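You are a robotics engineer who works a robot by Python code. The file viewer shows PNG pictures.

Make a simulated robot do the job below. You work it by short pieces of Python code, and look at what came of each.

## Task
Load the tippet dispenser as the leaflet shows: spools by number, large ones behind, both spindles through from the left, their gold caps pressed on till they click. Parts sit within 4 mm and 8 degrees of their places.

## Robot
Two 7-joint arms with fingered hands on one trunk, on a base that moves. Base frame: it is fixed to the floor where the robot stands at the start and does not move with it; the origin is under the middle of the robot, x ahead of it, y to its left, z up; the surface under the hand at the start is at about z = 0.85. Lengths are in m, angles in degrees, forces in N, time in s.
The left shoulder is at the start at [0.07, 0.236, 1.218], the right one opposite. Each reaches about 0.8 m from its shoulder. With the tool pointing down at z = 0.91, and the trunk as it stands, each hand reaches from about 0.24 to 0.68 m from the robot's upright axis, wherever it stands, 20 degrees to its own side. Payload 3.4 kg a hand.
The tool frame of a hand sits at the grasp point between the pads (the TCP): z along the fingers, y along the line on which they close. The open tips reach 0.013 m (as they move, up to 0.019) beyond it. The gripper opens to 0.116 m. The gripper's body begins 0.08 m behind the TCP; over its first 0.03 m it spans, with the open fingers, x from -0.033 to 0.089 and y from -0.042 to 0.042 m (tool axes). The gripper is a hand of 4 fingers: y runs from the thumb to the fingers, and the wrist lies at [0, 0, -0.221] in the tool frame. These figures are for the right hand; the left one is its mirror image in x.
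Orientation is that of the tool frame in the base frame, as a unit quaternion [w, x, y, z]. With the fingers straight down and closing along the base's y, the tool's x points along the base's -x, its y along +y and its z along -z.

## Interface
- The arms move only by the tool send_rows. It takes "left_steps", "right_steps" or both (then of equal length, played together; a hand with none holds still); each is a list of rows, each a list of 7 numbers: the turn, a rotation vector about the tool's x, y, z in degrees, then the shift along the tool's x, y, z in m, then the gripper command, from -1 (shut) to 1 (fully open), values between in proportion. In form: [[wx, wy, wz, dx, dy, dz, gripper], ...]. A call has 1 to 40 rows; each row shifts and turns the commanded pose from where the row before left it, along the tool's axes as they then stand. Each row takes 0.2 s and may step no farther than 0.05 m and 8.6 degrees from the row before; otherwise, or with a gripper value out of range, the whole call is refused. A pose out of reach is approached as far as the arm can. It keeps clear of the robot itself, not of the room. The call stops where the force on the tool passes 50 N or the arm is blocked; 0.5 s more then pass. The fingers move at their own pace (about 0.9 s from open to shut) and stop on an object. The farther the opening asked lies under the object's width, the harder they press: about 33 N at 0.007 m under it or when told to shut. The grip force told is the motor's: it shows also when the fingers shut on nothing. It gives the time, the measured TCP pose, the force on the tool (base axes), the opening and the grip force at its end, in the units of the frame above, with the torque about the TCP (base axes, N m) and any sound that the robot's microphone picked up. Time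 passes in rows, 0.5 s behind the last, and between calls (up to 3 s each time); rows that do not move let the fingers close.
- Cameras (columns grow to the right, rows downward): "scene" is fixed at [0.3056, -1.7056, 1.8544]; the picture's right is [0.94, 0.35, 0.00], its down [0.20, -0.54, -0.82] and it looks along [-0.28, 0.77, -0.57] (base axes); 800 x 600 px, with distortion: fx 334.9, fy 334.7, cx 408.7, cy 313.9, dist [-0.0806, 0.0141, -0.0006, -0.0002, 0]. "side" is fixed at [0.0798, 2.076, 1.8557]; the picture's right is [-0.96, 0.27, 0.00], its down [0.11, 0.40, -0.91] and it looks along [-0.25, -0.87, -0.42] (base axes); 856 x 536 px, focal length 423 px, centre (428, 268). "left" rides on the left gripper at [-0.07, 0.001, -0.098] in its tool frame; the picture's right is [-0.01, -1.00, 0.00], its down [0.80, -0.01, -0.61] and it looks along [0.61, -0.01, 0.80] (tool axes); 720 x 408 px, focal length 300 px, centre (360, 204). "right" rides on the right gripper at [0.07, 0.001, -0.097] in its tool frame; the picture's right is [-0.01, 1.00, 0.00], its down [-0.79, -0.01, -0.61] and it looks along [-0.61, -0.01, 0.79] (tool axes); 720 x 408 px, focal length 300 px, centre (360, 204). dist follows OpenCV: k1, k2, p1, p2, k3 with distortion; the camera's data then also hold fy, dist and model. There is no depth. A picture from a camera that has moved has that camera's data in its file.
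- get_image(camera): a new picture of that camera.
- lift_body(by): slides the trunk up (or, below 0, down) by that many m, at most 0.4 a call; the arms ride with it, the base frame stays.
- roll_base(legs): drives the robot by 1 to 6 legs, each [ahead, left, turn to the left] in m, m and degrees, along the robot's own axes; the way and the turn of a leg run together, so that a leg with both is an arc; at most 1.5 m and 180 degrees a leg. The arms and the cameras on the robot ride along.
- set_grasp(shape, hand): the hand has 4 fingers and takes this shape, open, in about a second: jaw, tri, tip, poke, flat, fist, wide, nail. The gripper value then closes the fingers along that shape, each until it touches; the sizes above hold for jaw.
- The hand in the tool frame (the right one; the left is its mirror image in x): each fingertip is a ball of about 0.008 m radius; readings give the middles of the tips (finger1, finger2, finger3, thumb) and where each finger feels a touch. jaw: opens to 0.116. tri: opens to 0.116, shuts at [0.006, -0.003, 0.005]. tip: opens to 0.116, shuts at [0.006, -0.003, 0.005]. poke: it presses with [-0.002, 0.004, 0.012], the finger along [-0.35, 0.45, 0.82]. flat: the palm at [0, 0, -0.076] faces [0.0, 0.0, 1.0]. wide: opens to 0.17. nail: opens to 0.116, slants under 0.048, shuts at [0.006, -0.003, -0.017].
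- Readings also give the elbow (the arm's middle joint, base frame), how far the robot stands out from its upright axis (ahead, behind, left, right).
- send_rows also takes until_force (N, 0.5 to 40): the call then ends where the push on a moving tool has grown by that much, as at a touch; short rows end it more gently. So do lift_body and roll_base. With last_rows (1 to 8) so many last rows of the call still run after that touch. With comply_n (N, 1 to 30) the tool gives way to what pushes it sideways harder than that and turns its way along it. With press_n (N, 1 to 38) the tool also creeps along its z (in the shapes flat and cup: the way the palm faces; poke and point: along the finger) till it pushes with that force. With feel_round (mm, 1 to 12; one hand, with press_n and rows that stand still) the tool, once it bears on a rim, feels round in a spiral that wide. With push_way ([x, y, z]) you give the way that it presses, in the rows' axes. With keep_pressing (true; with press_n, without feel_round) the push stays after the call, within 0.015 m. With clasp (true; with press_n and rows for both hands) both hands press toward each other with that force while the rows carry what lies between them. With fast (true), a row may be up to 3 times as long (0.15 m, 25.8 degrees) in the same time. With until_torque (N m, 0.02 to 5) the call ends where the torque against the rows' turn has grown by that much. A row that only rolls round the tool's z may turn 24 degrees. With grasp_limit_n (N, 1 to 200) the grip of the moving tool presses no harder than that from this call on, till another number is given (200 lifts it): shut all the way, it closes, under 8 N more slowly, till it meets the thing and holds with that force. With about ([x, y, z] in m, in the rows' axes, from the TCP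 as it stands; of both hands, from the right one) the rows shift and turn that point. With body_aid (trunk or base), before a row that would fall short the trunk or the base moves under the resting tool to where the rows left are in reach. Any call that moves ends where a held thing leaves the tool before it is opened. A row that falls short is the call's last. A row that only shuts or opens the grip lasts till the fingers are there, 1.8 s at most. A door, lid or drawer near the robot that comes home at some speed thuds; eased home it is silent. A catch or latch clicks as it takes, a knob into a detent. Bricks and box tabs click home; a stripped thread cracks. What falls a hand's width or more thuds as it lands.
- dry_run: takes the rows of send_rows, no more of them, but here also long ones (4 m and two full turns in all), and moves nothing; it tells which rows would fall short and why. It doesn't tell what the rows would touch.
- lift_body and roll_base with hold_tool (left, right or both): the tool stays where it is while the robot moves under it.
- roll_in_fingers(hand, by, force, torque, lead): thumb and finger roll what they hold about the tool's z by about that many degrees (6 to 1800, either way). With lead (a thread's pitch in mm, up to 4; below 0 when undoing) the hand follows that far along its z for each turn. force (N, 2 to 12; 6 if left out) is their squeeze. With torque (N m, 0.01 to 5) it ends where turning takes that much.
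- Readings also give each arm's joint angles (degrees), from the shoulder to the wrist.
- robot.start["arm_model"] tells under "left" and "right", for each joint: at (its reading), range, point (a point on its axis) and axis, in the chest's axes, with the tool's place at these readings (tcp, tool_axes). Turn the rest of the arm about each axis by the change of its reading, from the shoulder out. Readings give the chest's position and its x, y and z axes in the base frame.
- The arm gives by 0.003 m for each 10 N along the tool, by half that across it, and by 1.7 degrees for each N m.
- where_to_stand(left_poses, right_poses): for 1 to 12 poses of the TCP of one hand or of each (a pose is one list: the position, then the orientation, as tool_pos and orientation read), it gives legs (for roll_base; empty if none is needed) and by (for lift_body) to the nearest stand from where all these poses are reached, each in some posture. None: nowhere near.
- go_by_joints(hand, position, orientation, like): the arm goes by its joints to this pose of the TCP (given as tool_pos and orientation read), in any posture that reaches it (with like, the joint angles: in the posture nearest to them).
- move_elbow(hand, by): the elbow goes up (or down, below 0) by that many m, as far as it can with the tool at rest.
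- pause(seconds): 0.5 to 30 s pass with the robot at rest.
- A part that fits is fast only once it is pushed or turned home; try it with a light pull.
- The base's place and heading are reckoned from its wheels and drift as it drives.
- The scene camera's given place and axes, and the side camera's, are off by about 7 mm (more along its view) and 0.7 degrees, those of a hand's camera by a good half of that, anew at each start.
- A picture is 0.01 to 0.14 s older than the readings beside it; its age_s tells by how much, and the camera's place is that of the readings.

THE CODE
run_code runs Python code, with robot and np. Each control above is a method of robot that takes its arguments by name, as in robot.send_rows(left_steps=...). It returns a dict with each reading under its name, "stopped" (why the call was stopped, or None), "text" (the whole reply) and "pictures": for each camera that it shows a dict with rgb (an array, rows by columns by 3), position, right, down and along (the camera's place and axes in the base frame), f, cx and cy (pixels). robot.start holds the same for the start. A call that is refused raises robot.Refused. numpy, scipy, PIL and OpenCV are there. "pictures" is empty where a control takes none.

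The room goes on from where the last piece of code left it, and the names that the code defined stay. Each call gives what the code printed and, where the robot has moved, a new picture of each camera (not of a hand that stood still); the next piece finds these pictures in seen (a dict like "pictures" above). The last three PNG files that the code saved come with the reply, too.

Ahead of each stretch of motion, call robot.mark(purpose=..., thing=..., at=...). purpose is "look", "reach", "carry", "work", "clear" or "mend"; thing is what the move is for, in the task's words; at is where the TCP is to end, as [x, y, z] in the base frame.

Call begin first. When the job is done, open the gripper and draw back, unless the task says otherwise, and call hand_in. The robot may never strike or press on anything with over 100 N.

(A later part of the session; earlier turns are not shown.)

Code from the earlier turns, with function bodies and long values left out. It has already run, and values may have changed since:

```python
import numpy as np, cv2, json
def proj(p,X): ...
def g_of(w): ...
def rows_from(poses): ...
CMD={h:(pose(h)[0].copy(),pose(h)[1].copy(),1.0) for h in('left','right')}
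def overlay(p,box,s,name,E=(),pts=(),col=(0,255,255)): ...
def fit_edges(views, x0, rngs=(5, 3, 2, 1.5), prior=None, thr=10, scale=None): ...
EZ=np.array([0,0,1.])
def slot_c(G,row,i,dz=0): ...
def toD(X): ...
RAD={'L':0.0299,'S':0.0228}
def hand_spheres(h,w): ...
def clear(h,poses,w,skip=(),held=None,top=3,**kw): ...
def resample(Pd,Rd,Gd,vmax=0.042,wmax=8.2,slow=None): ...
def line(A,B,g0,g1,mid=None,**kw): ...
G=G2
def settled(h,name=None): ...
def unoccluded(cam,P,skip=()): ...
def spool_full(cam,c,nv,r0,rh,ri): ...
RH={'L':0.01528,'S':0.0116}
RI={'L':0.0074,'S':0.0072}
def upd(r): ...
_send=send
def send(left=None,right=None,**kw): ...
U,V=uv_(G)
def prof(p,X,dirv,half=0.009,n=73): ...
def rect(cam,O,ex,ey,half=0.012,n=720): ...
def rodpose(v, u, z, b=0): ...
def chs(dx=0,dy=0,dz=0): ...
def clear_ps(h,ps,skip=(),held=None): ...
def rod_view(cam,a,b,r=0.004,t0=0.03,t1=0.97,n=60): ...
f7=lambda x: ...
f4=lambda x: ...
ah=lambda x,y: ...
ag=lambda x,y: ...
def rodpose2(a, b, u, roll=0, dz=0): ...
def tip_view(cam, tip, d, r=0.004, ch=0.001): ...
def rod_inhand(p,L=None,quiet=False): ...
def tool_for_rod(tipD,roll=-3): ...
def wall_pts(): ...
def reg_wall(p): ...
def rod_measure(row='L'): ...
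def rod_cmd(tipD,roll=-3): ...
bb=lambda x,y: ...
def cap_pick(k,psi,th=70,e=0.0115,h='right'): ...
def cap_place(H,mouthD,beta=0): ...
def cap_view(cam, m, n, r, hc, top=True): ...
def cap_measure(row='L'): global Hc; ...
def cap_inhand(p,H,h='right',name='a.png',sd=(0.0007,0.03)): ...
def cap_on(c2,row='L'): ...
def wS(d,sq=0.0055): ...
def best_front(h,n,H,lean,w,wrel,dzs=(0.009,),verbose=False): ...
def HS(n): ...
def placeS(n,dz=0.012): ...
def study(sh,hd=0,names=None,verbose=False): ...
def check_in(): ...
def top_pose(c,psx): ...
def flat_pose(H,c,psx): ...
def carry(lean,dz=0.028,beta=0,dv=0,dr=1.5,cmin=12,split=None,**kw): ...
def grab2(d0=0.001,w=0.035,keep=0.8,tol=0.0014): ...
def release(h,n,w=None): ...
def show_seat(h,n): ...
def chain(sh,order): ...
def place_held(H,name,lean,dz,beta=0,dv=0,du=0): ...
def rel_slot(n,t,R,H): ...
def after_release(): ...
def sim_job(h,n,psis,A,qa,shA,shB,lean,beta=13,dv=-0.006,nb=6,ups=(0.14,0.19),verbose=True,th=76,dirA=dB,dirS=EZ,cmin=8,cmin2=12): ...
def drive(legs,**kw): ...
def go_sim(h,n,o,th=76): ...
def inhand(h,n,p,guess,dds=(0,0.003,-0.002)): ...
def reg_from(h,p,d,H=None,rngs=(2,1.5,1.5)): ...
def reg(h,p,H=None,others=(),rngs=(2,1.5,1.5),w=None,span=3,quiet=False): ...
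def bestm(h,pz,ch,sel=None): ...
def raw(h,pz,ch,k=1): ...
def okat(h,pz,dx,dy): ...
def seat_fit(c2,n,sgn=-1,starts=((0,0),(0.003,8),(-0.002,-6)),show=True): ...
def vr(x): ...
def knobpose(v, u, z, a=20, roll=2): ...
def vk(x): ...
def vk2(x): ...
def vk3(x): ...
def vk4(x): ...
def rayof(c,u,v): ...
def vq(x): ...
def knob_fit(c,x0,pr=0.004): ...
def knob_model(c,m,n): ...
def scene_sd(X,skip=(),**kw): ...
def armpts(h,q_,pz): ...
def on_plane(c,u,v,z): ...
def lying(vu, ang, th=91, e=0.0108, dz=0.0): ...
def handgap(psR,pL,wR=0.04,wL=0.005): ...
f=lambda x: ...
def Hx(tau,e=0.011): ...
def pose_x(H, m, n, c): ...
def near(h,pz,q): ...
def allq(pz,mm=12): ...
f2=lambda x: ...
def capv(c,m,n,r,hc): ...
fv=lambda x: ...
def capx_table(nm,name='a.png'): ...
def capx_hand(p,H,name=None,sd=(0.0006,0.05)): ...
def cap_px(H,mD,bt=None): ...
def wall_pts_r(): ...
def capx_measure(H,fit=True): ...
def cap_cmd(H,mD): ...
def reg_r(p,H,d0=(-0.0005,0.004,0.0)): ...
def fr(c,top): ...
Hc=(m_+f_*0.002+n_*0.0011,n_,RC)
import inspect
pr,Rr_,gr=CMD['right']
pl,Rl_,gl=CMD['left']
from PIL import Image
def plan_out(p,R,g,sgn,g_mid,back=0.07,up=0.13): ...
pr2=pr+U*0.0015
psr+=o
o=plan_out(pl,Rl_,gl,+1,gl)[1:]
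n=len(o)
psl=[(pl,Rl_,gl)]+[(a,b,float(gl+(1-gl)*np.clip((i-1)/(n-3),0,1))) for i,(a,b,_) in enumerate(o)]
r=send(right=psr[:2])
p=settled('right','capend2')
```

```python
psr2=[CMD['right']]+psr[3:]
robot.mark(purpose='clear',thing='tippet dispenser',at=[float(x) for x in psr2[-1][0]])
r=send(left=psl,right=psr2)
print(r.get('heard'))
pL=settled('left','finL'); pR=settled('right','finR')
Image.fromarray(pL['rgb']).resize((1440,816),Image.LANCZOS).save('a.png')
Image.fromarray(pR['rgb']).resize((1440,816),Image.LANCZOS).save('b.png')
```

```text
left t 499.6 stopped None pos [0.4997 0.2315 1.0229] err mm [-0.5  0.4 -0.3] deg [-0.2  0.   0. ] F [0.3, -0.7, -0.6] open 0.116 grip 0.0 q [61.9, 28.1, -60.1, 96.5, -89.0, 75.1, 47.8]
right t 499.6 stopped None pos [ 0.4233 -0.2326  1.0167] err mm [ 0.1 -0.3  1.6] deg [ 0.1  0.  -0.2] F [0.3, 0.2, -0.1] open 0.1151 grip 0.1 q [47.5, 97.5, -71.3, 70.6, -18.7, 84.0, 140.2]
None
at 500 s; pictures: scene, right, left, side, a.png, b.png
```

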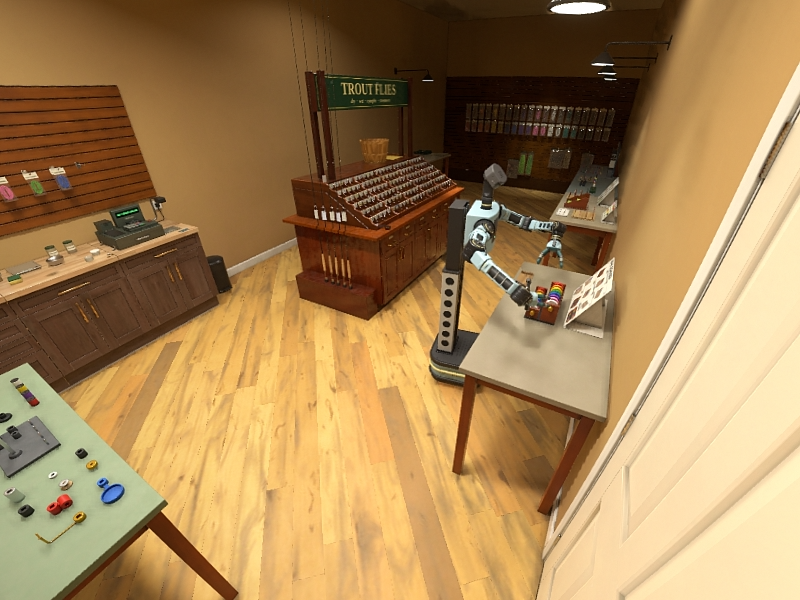

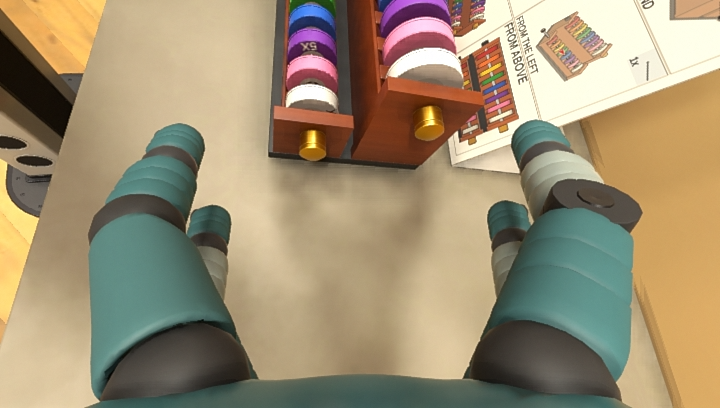

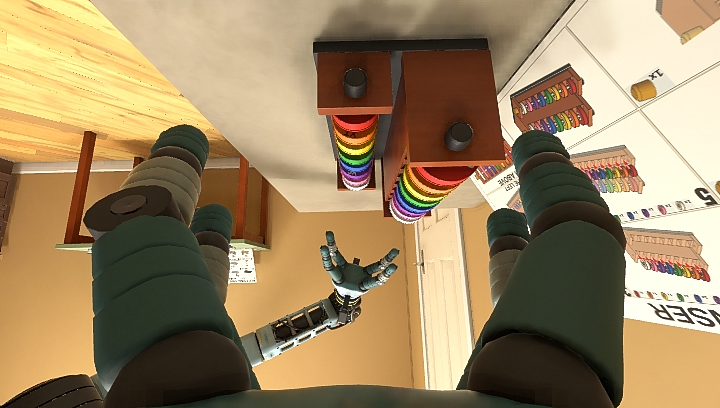

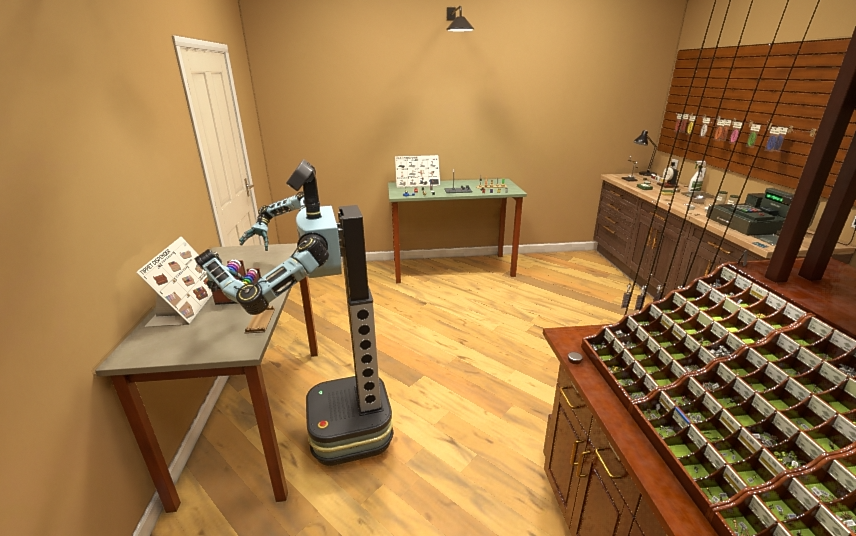

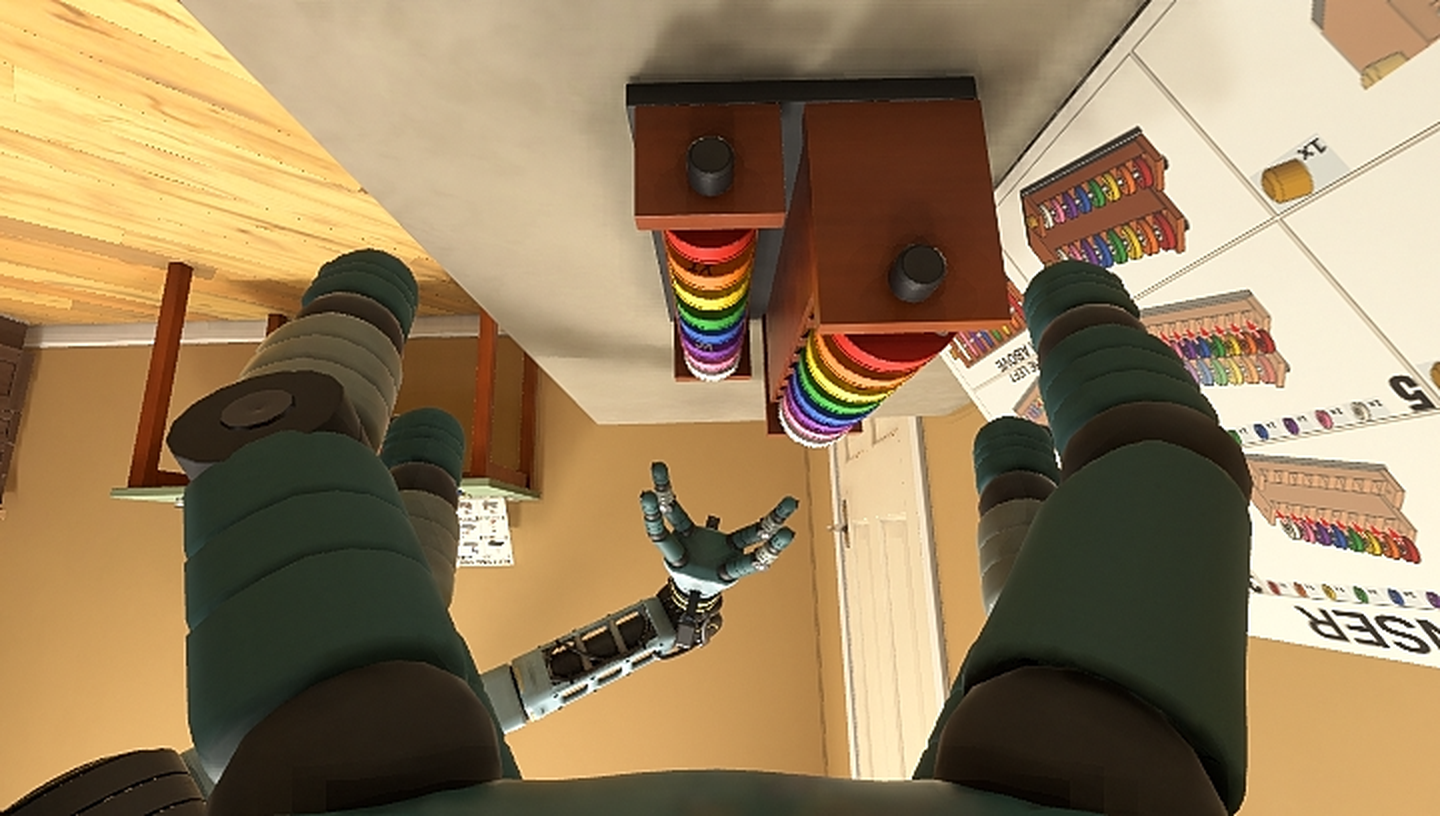

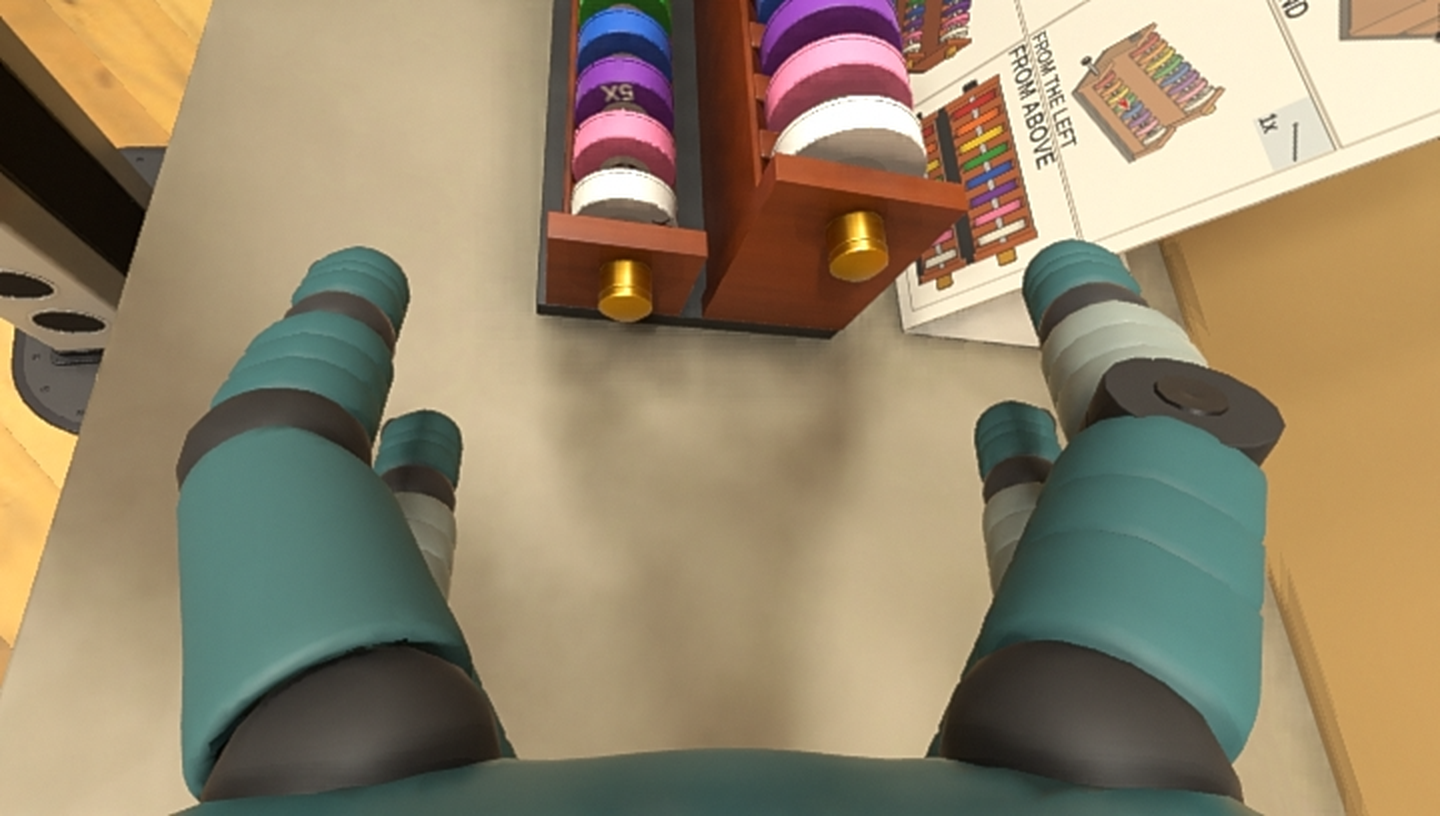

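```python
for h,p,names,sg in (('right',pR,['S7','S6','S5','S4','L7','L6','L5'],-1),('left',pL,['S0','S1','S2','S3','S4','L0','L1','L2','L3','L4'],1)):
    try:
        c2,t2,R2,Pv=reg(h,p)
        for n in names:
            try: seat_fit(c2,n,sg)
            except Exception as e: print(n,'err',e)
    except Exception as e: print(h,'err',e)
Image.fromarray(pL['rgb'][20:240,290:520][::-1,::-1]).resize((230*5,220*5),Image.LANCZOS).save('a.png')
Image.fromarray(pR['rgb'][0:180,250:540]).resize((290*4,180*4),Image.LANCZOS).save('b.png')
s=robot.get_image(camera='scene')['pictures']['scene']
Image.fromarray(s['rgb'][240:350,500:630]).resize((130*8,110*8),Image.LANCZOS).save('c.png')
```

```text
reg shift(v,u,z) mm [0.8 3.9 0.4] turn [-0.04 -0.11 -0.13] fit 0.09/106 of 106
S7 off (v,u,z) mm [0.1 0.6 0.1] lean(top to left) -3.5 yaw -0.9 fit 0.12/52
S6 off (v,u,z) mm [-0.2 -1.8  2.3] lean(top to left) -2.1 yaw -1.1 fit 0.17/86
S5 off (v,u,z) mm [ -0.2 -10.4   8.3] lean(top to left) 6.4 yaw 10.0 fit 0.36/84
S4 off (v,u,z) mm [ 0.5  3.8 -2.6] lean(top to left) -4.5 yaw -1.5 fit 0.13/57
L7 off (v,u,z) mm [ 1.2  1.1 -0.1] lean(top to left) -3.9 yaw -0.1 fit 0.15/47
L6 off (v,u,z) mm [ 1.9  4.5 -2.8] lean(top to left) -4.1 yaw -1.7 fit 0.14/53
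L5 off (v,u,z) mm [ 0.6  1.  -1.9] lean(top to left) -1.4 yaw -2.0 fit 0.12/29
reg shift(v,u,z) mm [-1.5  2.3 -0.2] turn [-0.02  0.04 -0.  ] fit 0.23/122 of 141
S0 off (v,u,z) mm [-0.1  2.2 -0.3] lean(top to left) -4.2 yaw 0.4 fit 0.15/39
S1 off (v,u,z) mm [ 0.3  4.8 -3.7] lean(top to left) 3.8 yaw -1.1 fit 0.14/45
S2 off (v,u,z) mm [-0.2 -1.  -0.2] lean(top to left) 3.7 yaw 0.9 fit 0.12/42
S3 off (v,u,z) mm [ 0.2 -1.5 -0.1] lean(top to left) 1.3 yaw -1.5 fit 0.16/40
S4 off (v,u,z) mm [ 0.2 -0.5 -0.8] lean(top to left) 0.6 yaw 0.5 fit 0.11/38
L0 off (v,u,z) mm [ 0.4  4.8 -0.6] lean(top to left) -1.7 yaw -3.5 fit 0.14/32
L1 off (v,u,z) mm [ 0.4 -0.1 -1.1] lean(top to left) 1.7 yaw 1.0 fit 0.20/35
L2 off (v,u,z) mm [ 0.5 -0.6 -0.6] lean(top to left) 3.2 yaw 1.1 fit 0.09/34
L3 off (v,u,z) mm [ 0.6  0.3 -1.1] lean(top to left) 0.7 yaw -0.3 fit 0.09/30
numpy/_core/fromnumeric.py:3860: RuntimeWarning: Mean of empty slice.
  return _methods._mean(a, axis=axis, dtype=dtype,
numpy/_core/_methods.py:144: RuntimeWarning: invalid value encountered in scalar divide
  ret = ret.dtype.type(ret / rcount)
L4 off (v,u,z) mm [-2.1 -1.2  2.3] lean(top to left) 8.1 yaw 10.4 fit 0.14/28
at 500 s; pictures: a.png, b.png, c.png
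```

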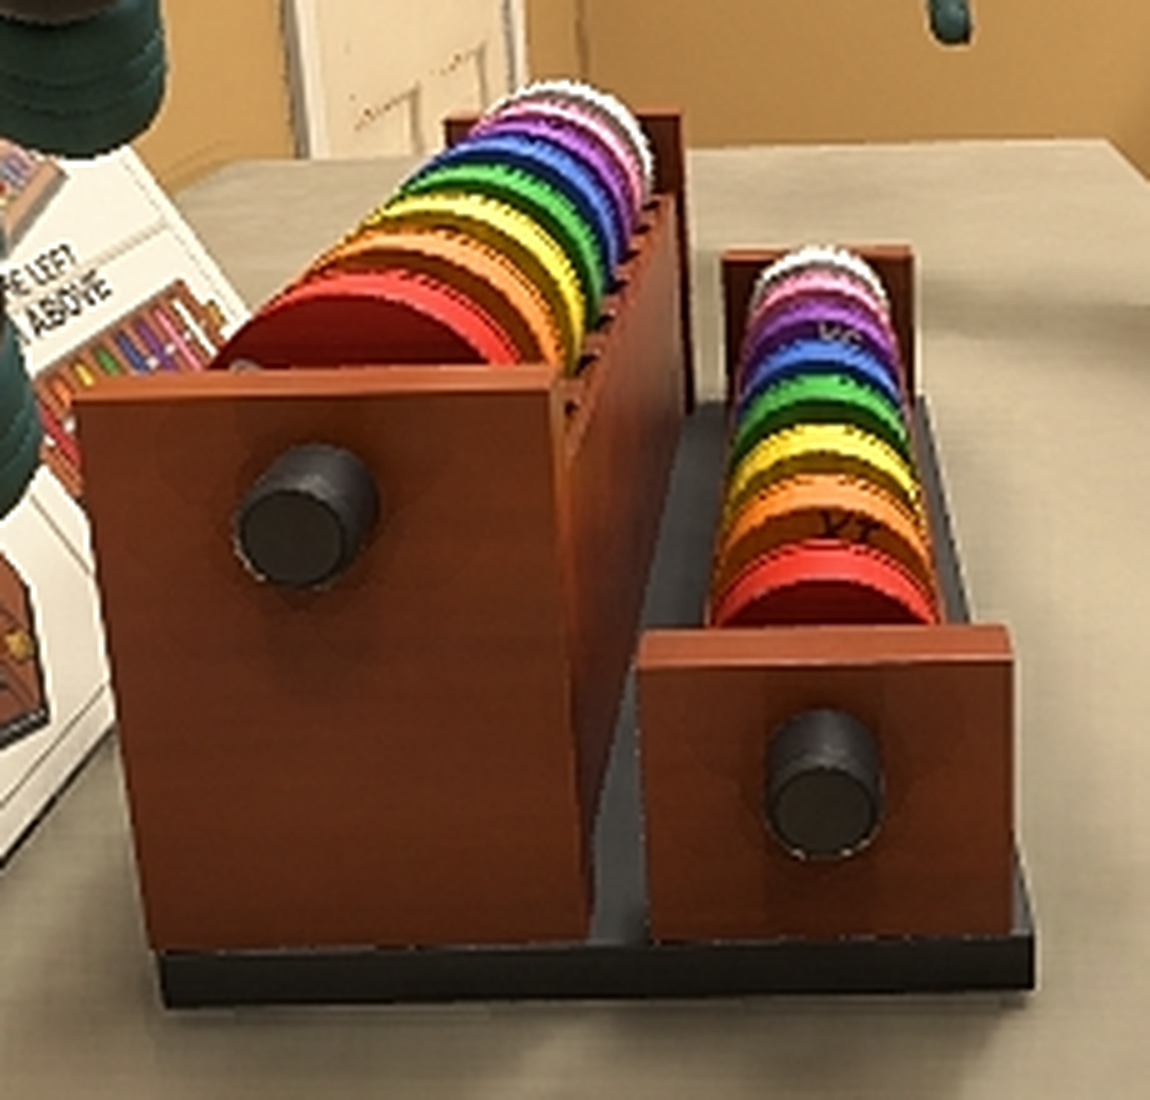

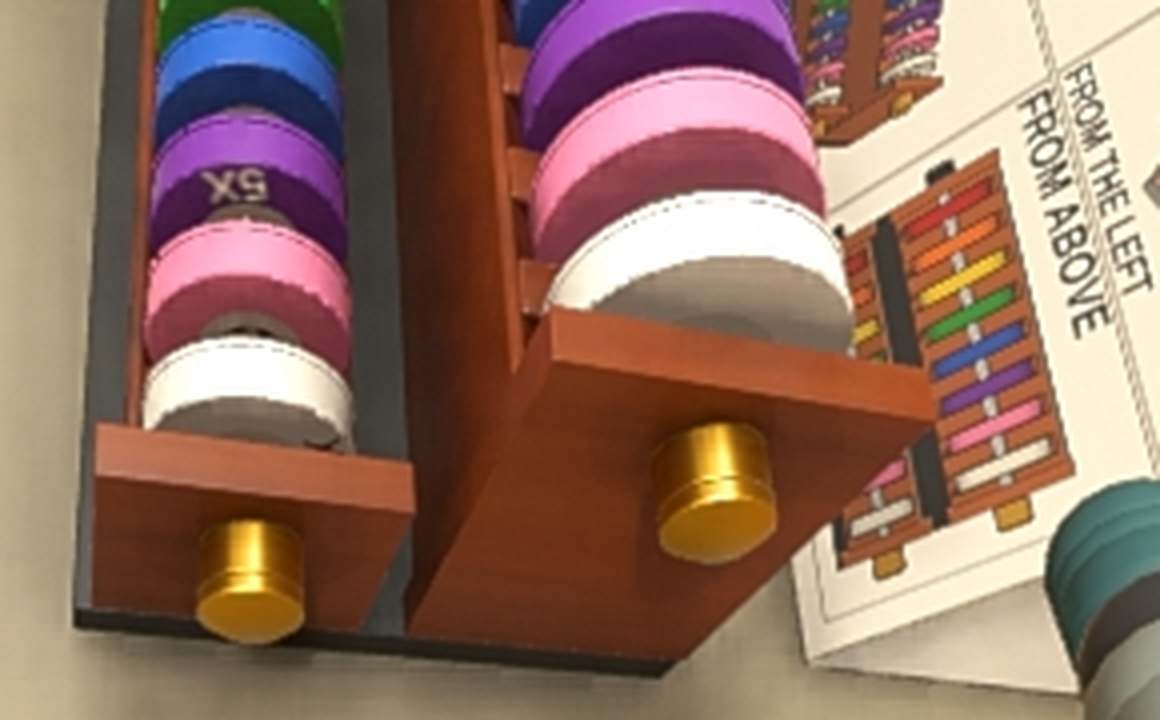

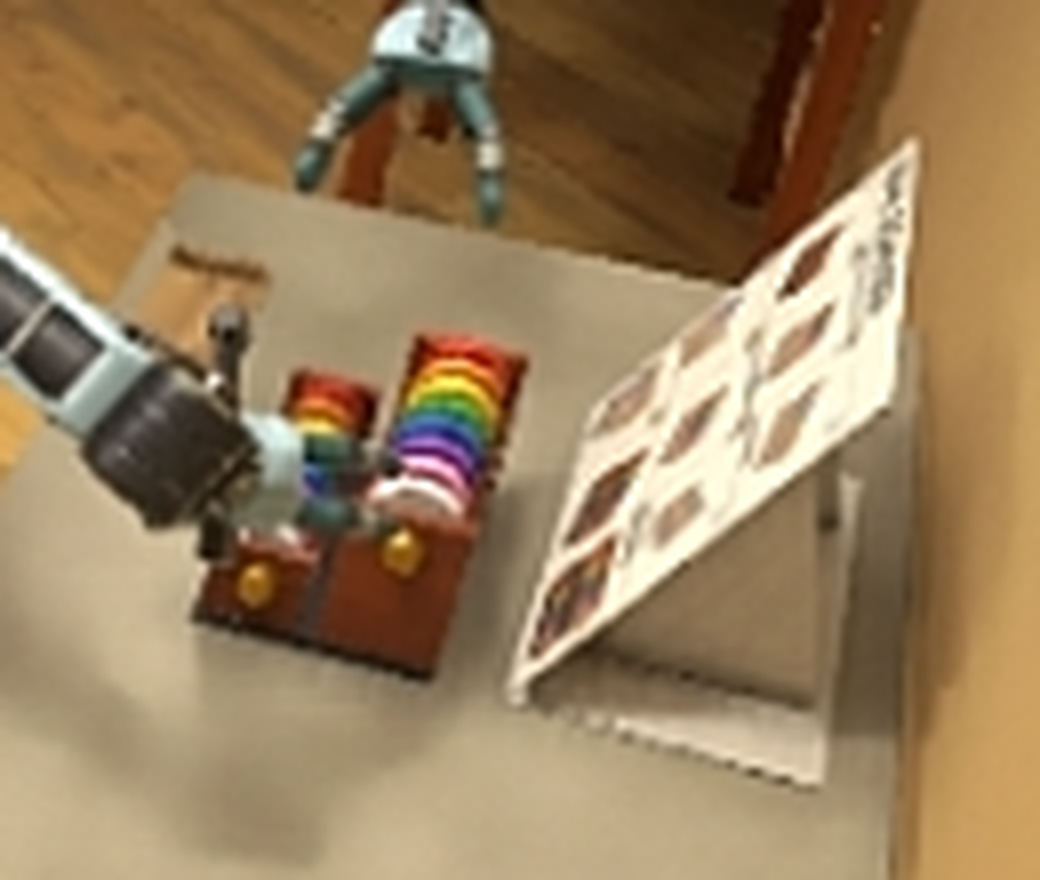

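```python
cR,_,_,_=reg('right',pR,quiet=True); cL,_,_,_=reg('left',pL,quiet=True)
def confit(n):
    k=int(n[1]); c=slot_c(G,n[0],k,-0.0005); r0=RAD[n[0]]; views=[]
    for cam,sg in ((cR,-1),(cL,1)):
        nv=U*sg; P,_,side=spool_full(cam,c,nv,r0,RH[n[0]],RI[n[0]]); ok=np.ones(288,bool)
        ok[72:144]=(side>0.2); ok[:72]=(side<-0.02)|(side>0.2); ok[144:]=False
        ok&=unoccluded(cam,P,(n,)); uv=proj(cam,P); ok&=(uv[:,1]>4)&(uv[:,1]<400)&(uv[:,0]>4)&(uv[:,0]<716)
        if ok.sum()<8: continue
        def v(x,cam=cam,sg=sg,ok=ok):
            m=U-EZ*x[1]+V*x[2]; m=m/np.linalg.norm(m)
            P,Tn,_=spool_full(cam,c+U*x[0]+V*x[3]+EZ*x[4],m*sg,r0,RH[n[0]],RI[n[0]]); return cam,P,Tn,ok
        views.append(v)
    x,e,N,_=fit_edges(views,[0,0,0,0,0],rngs=(2,1.5,1.5),thr=5,prior=lambda y:np.r_[y[0]/0.003,y[1:3]/0.06,y[3:]/0.0003]*0.4,scale=[1e-3,0.02,0.02,1e-3,1e-3])
    print(n,'du %.1f mm lean %.1f yaw %.1f dv %.1f dz %.1f fit %.2f/%d views %d'%(x[0]*1e3,np.degrees(x[1]),np.degrees(x[2]),x[3]*1e3,x[4]*1e3,e,N,len(views)))
for row in 'SL':
    for k in range(8):
        try: confit(row+str(k))
        except Exception as e: print(row,k,'err',e)
for cam,sg,box,s,name in ((cR,-1,(260,0,500,130),6,'a.png'),(cL,1,(320,100,500,240),7,'b.png')):
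    pts=[]
    for row in 'SL':
        for k in range(8):
            n=row+str(k); P,_,side=spool_full(cam,slot_c(G,row,k,-0.0005),U*sg,RAD[row],RH[row],RI[row]); ok=np.zeros(288,bool)
            ok[:72]=True; ok[72:144]=side>0.2; ok&=unoccluded(cam,P,(n,)); pts+=list(P[ok][::2])
    overlay(cam,box,s,name,(),pts)
```

```text
S0 du 1.8 mm lean -4.1 yaw 0.5 dv -0.1 dz -0.0 fit 0.14/41 views 1
S1 du -2.8 mm lean 2.4 yaw 0.5 dv 0.1 dz 0.0 fit 0.15/44 views 1
S2 du -1.7 mm lean 3.8 yaw 0.4 dv -0.1 dz 0.0 fit 0.13/42 views 1
S3 du -2.4 mm lean 1.1 yaw -1.1 dv 0.1 dz 0.0 fit 0.18/40 views 1
S4 du 1.0 mm lean -3.1 yaw -1.3 dv 0.3 dz -0.4 fit 0.17/91 views 2
S5 du 0.7 mm lean -2.6 yaw -0.9 dv 0.2 dz 0.6 fit 0.14/92 views 2
S6 du 0.6 mm lean -2.5 yaw -1.2 dv 0.1 dz 0.6 fit 0.17/93 views 2
S7 du 1.0 mm lean -3.6 yaw -0.9 dv 0.2 dz 0.2 fit 0.16/75 views 2
L0 du 0.0 mm lean 3.0 yaw 1.6 dv -0.1 dz -0.1 fit 0.10/27 views 1
L1 du 1.6 mm lean 1.9 yaw 1.0 dv 0.1 dz -0.0 fit 0.17/35 views 1
L2 du 0.5 mm lean 2.6 yaw 2.0 dv 0.1 dz 0.0 fit 0.09/34 views 1
L3 du 2.7 mm lean 0.5 yaw 0.2 dv 0.1 dz -0.0 fit 0.08/30 views 1
L4 du 0.3 mm lean -0.6 yaw 1.3 dv 0.1 dz 0.1 fit 0.08/28 views 1
L5 du -0.8 mm lean 0.2 yaw -0.4 dv 0.9 dz -1.0 fit 0.11/46 views 2
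L6 du 2.4 mm lean -3.4 yaw -1.5 dv 0.9 dz -1.1 fit 0.18/70 views 2
L7 du 1.5 mm lean -4.0 yaw -0.4 dv 1.3 dz 0.2 fit 0.14/62 views 2
at 500 s; pictures: a.png, b.png
```

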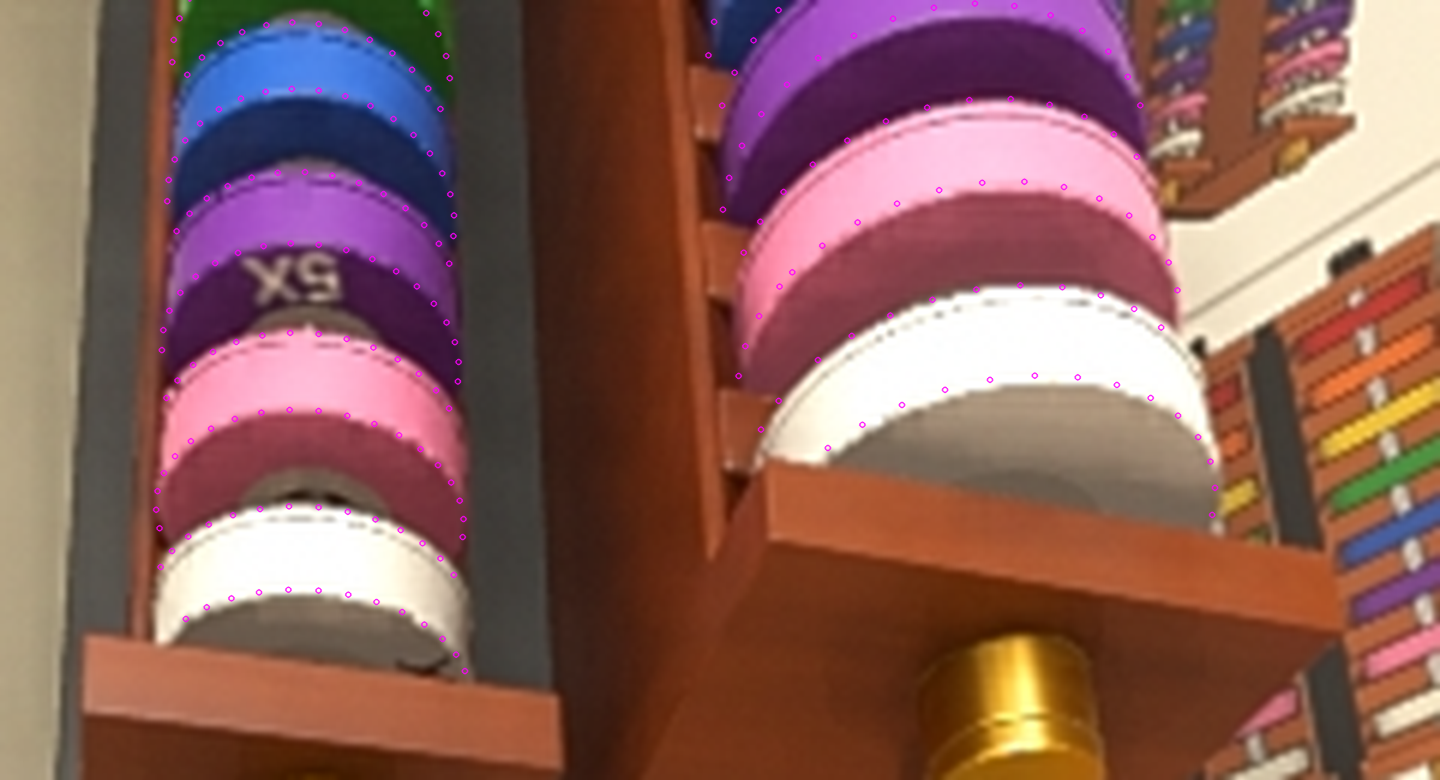

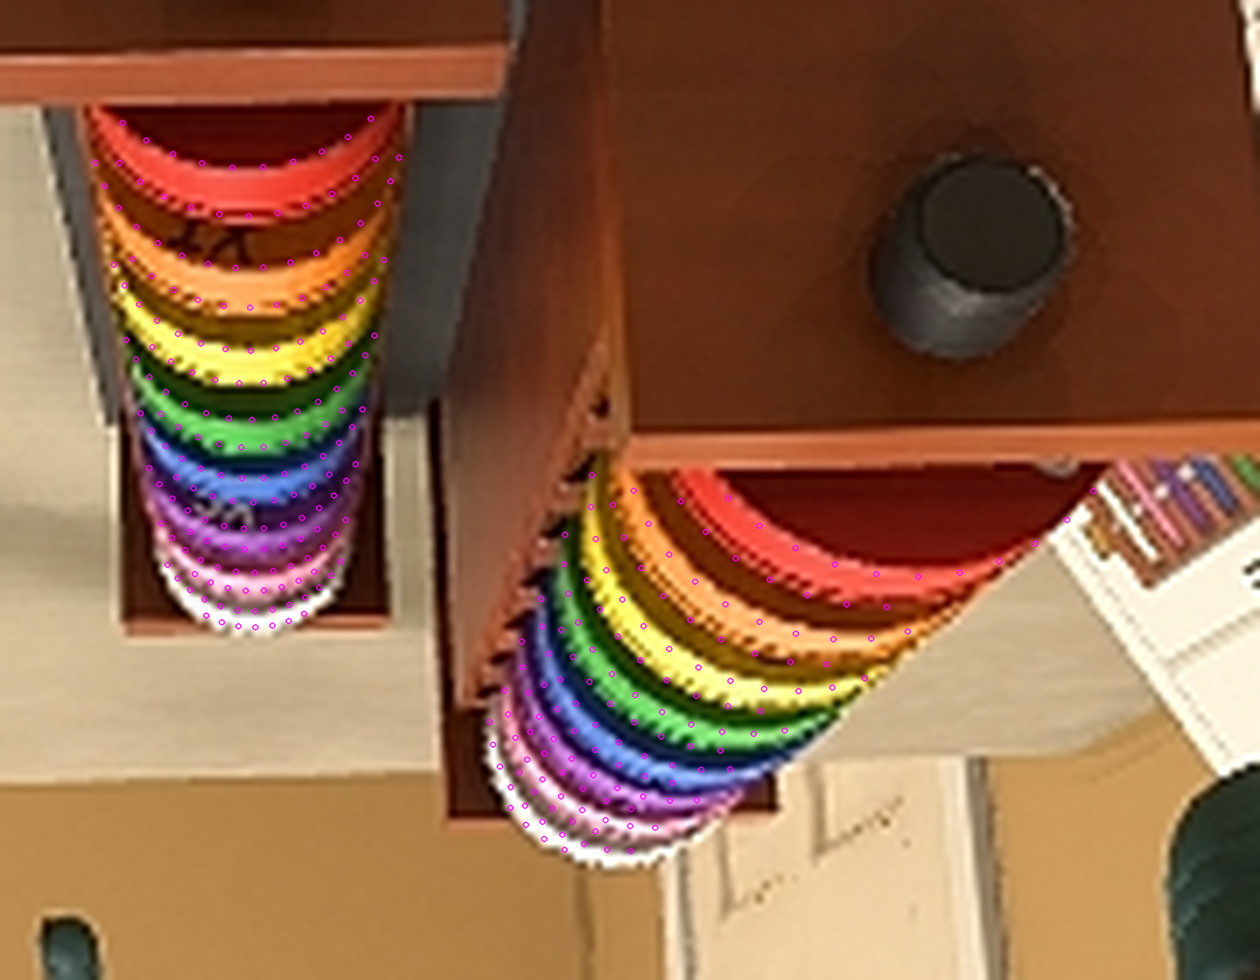

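Request:
hand_in()

```text
Handed in.
```

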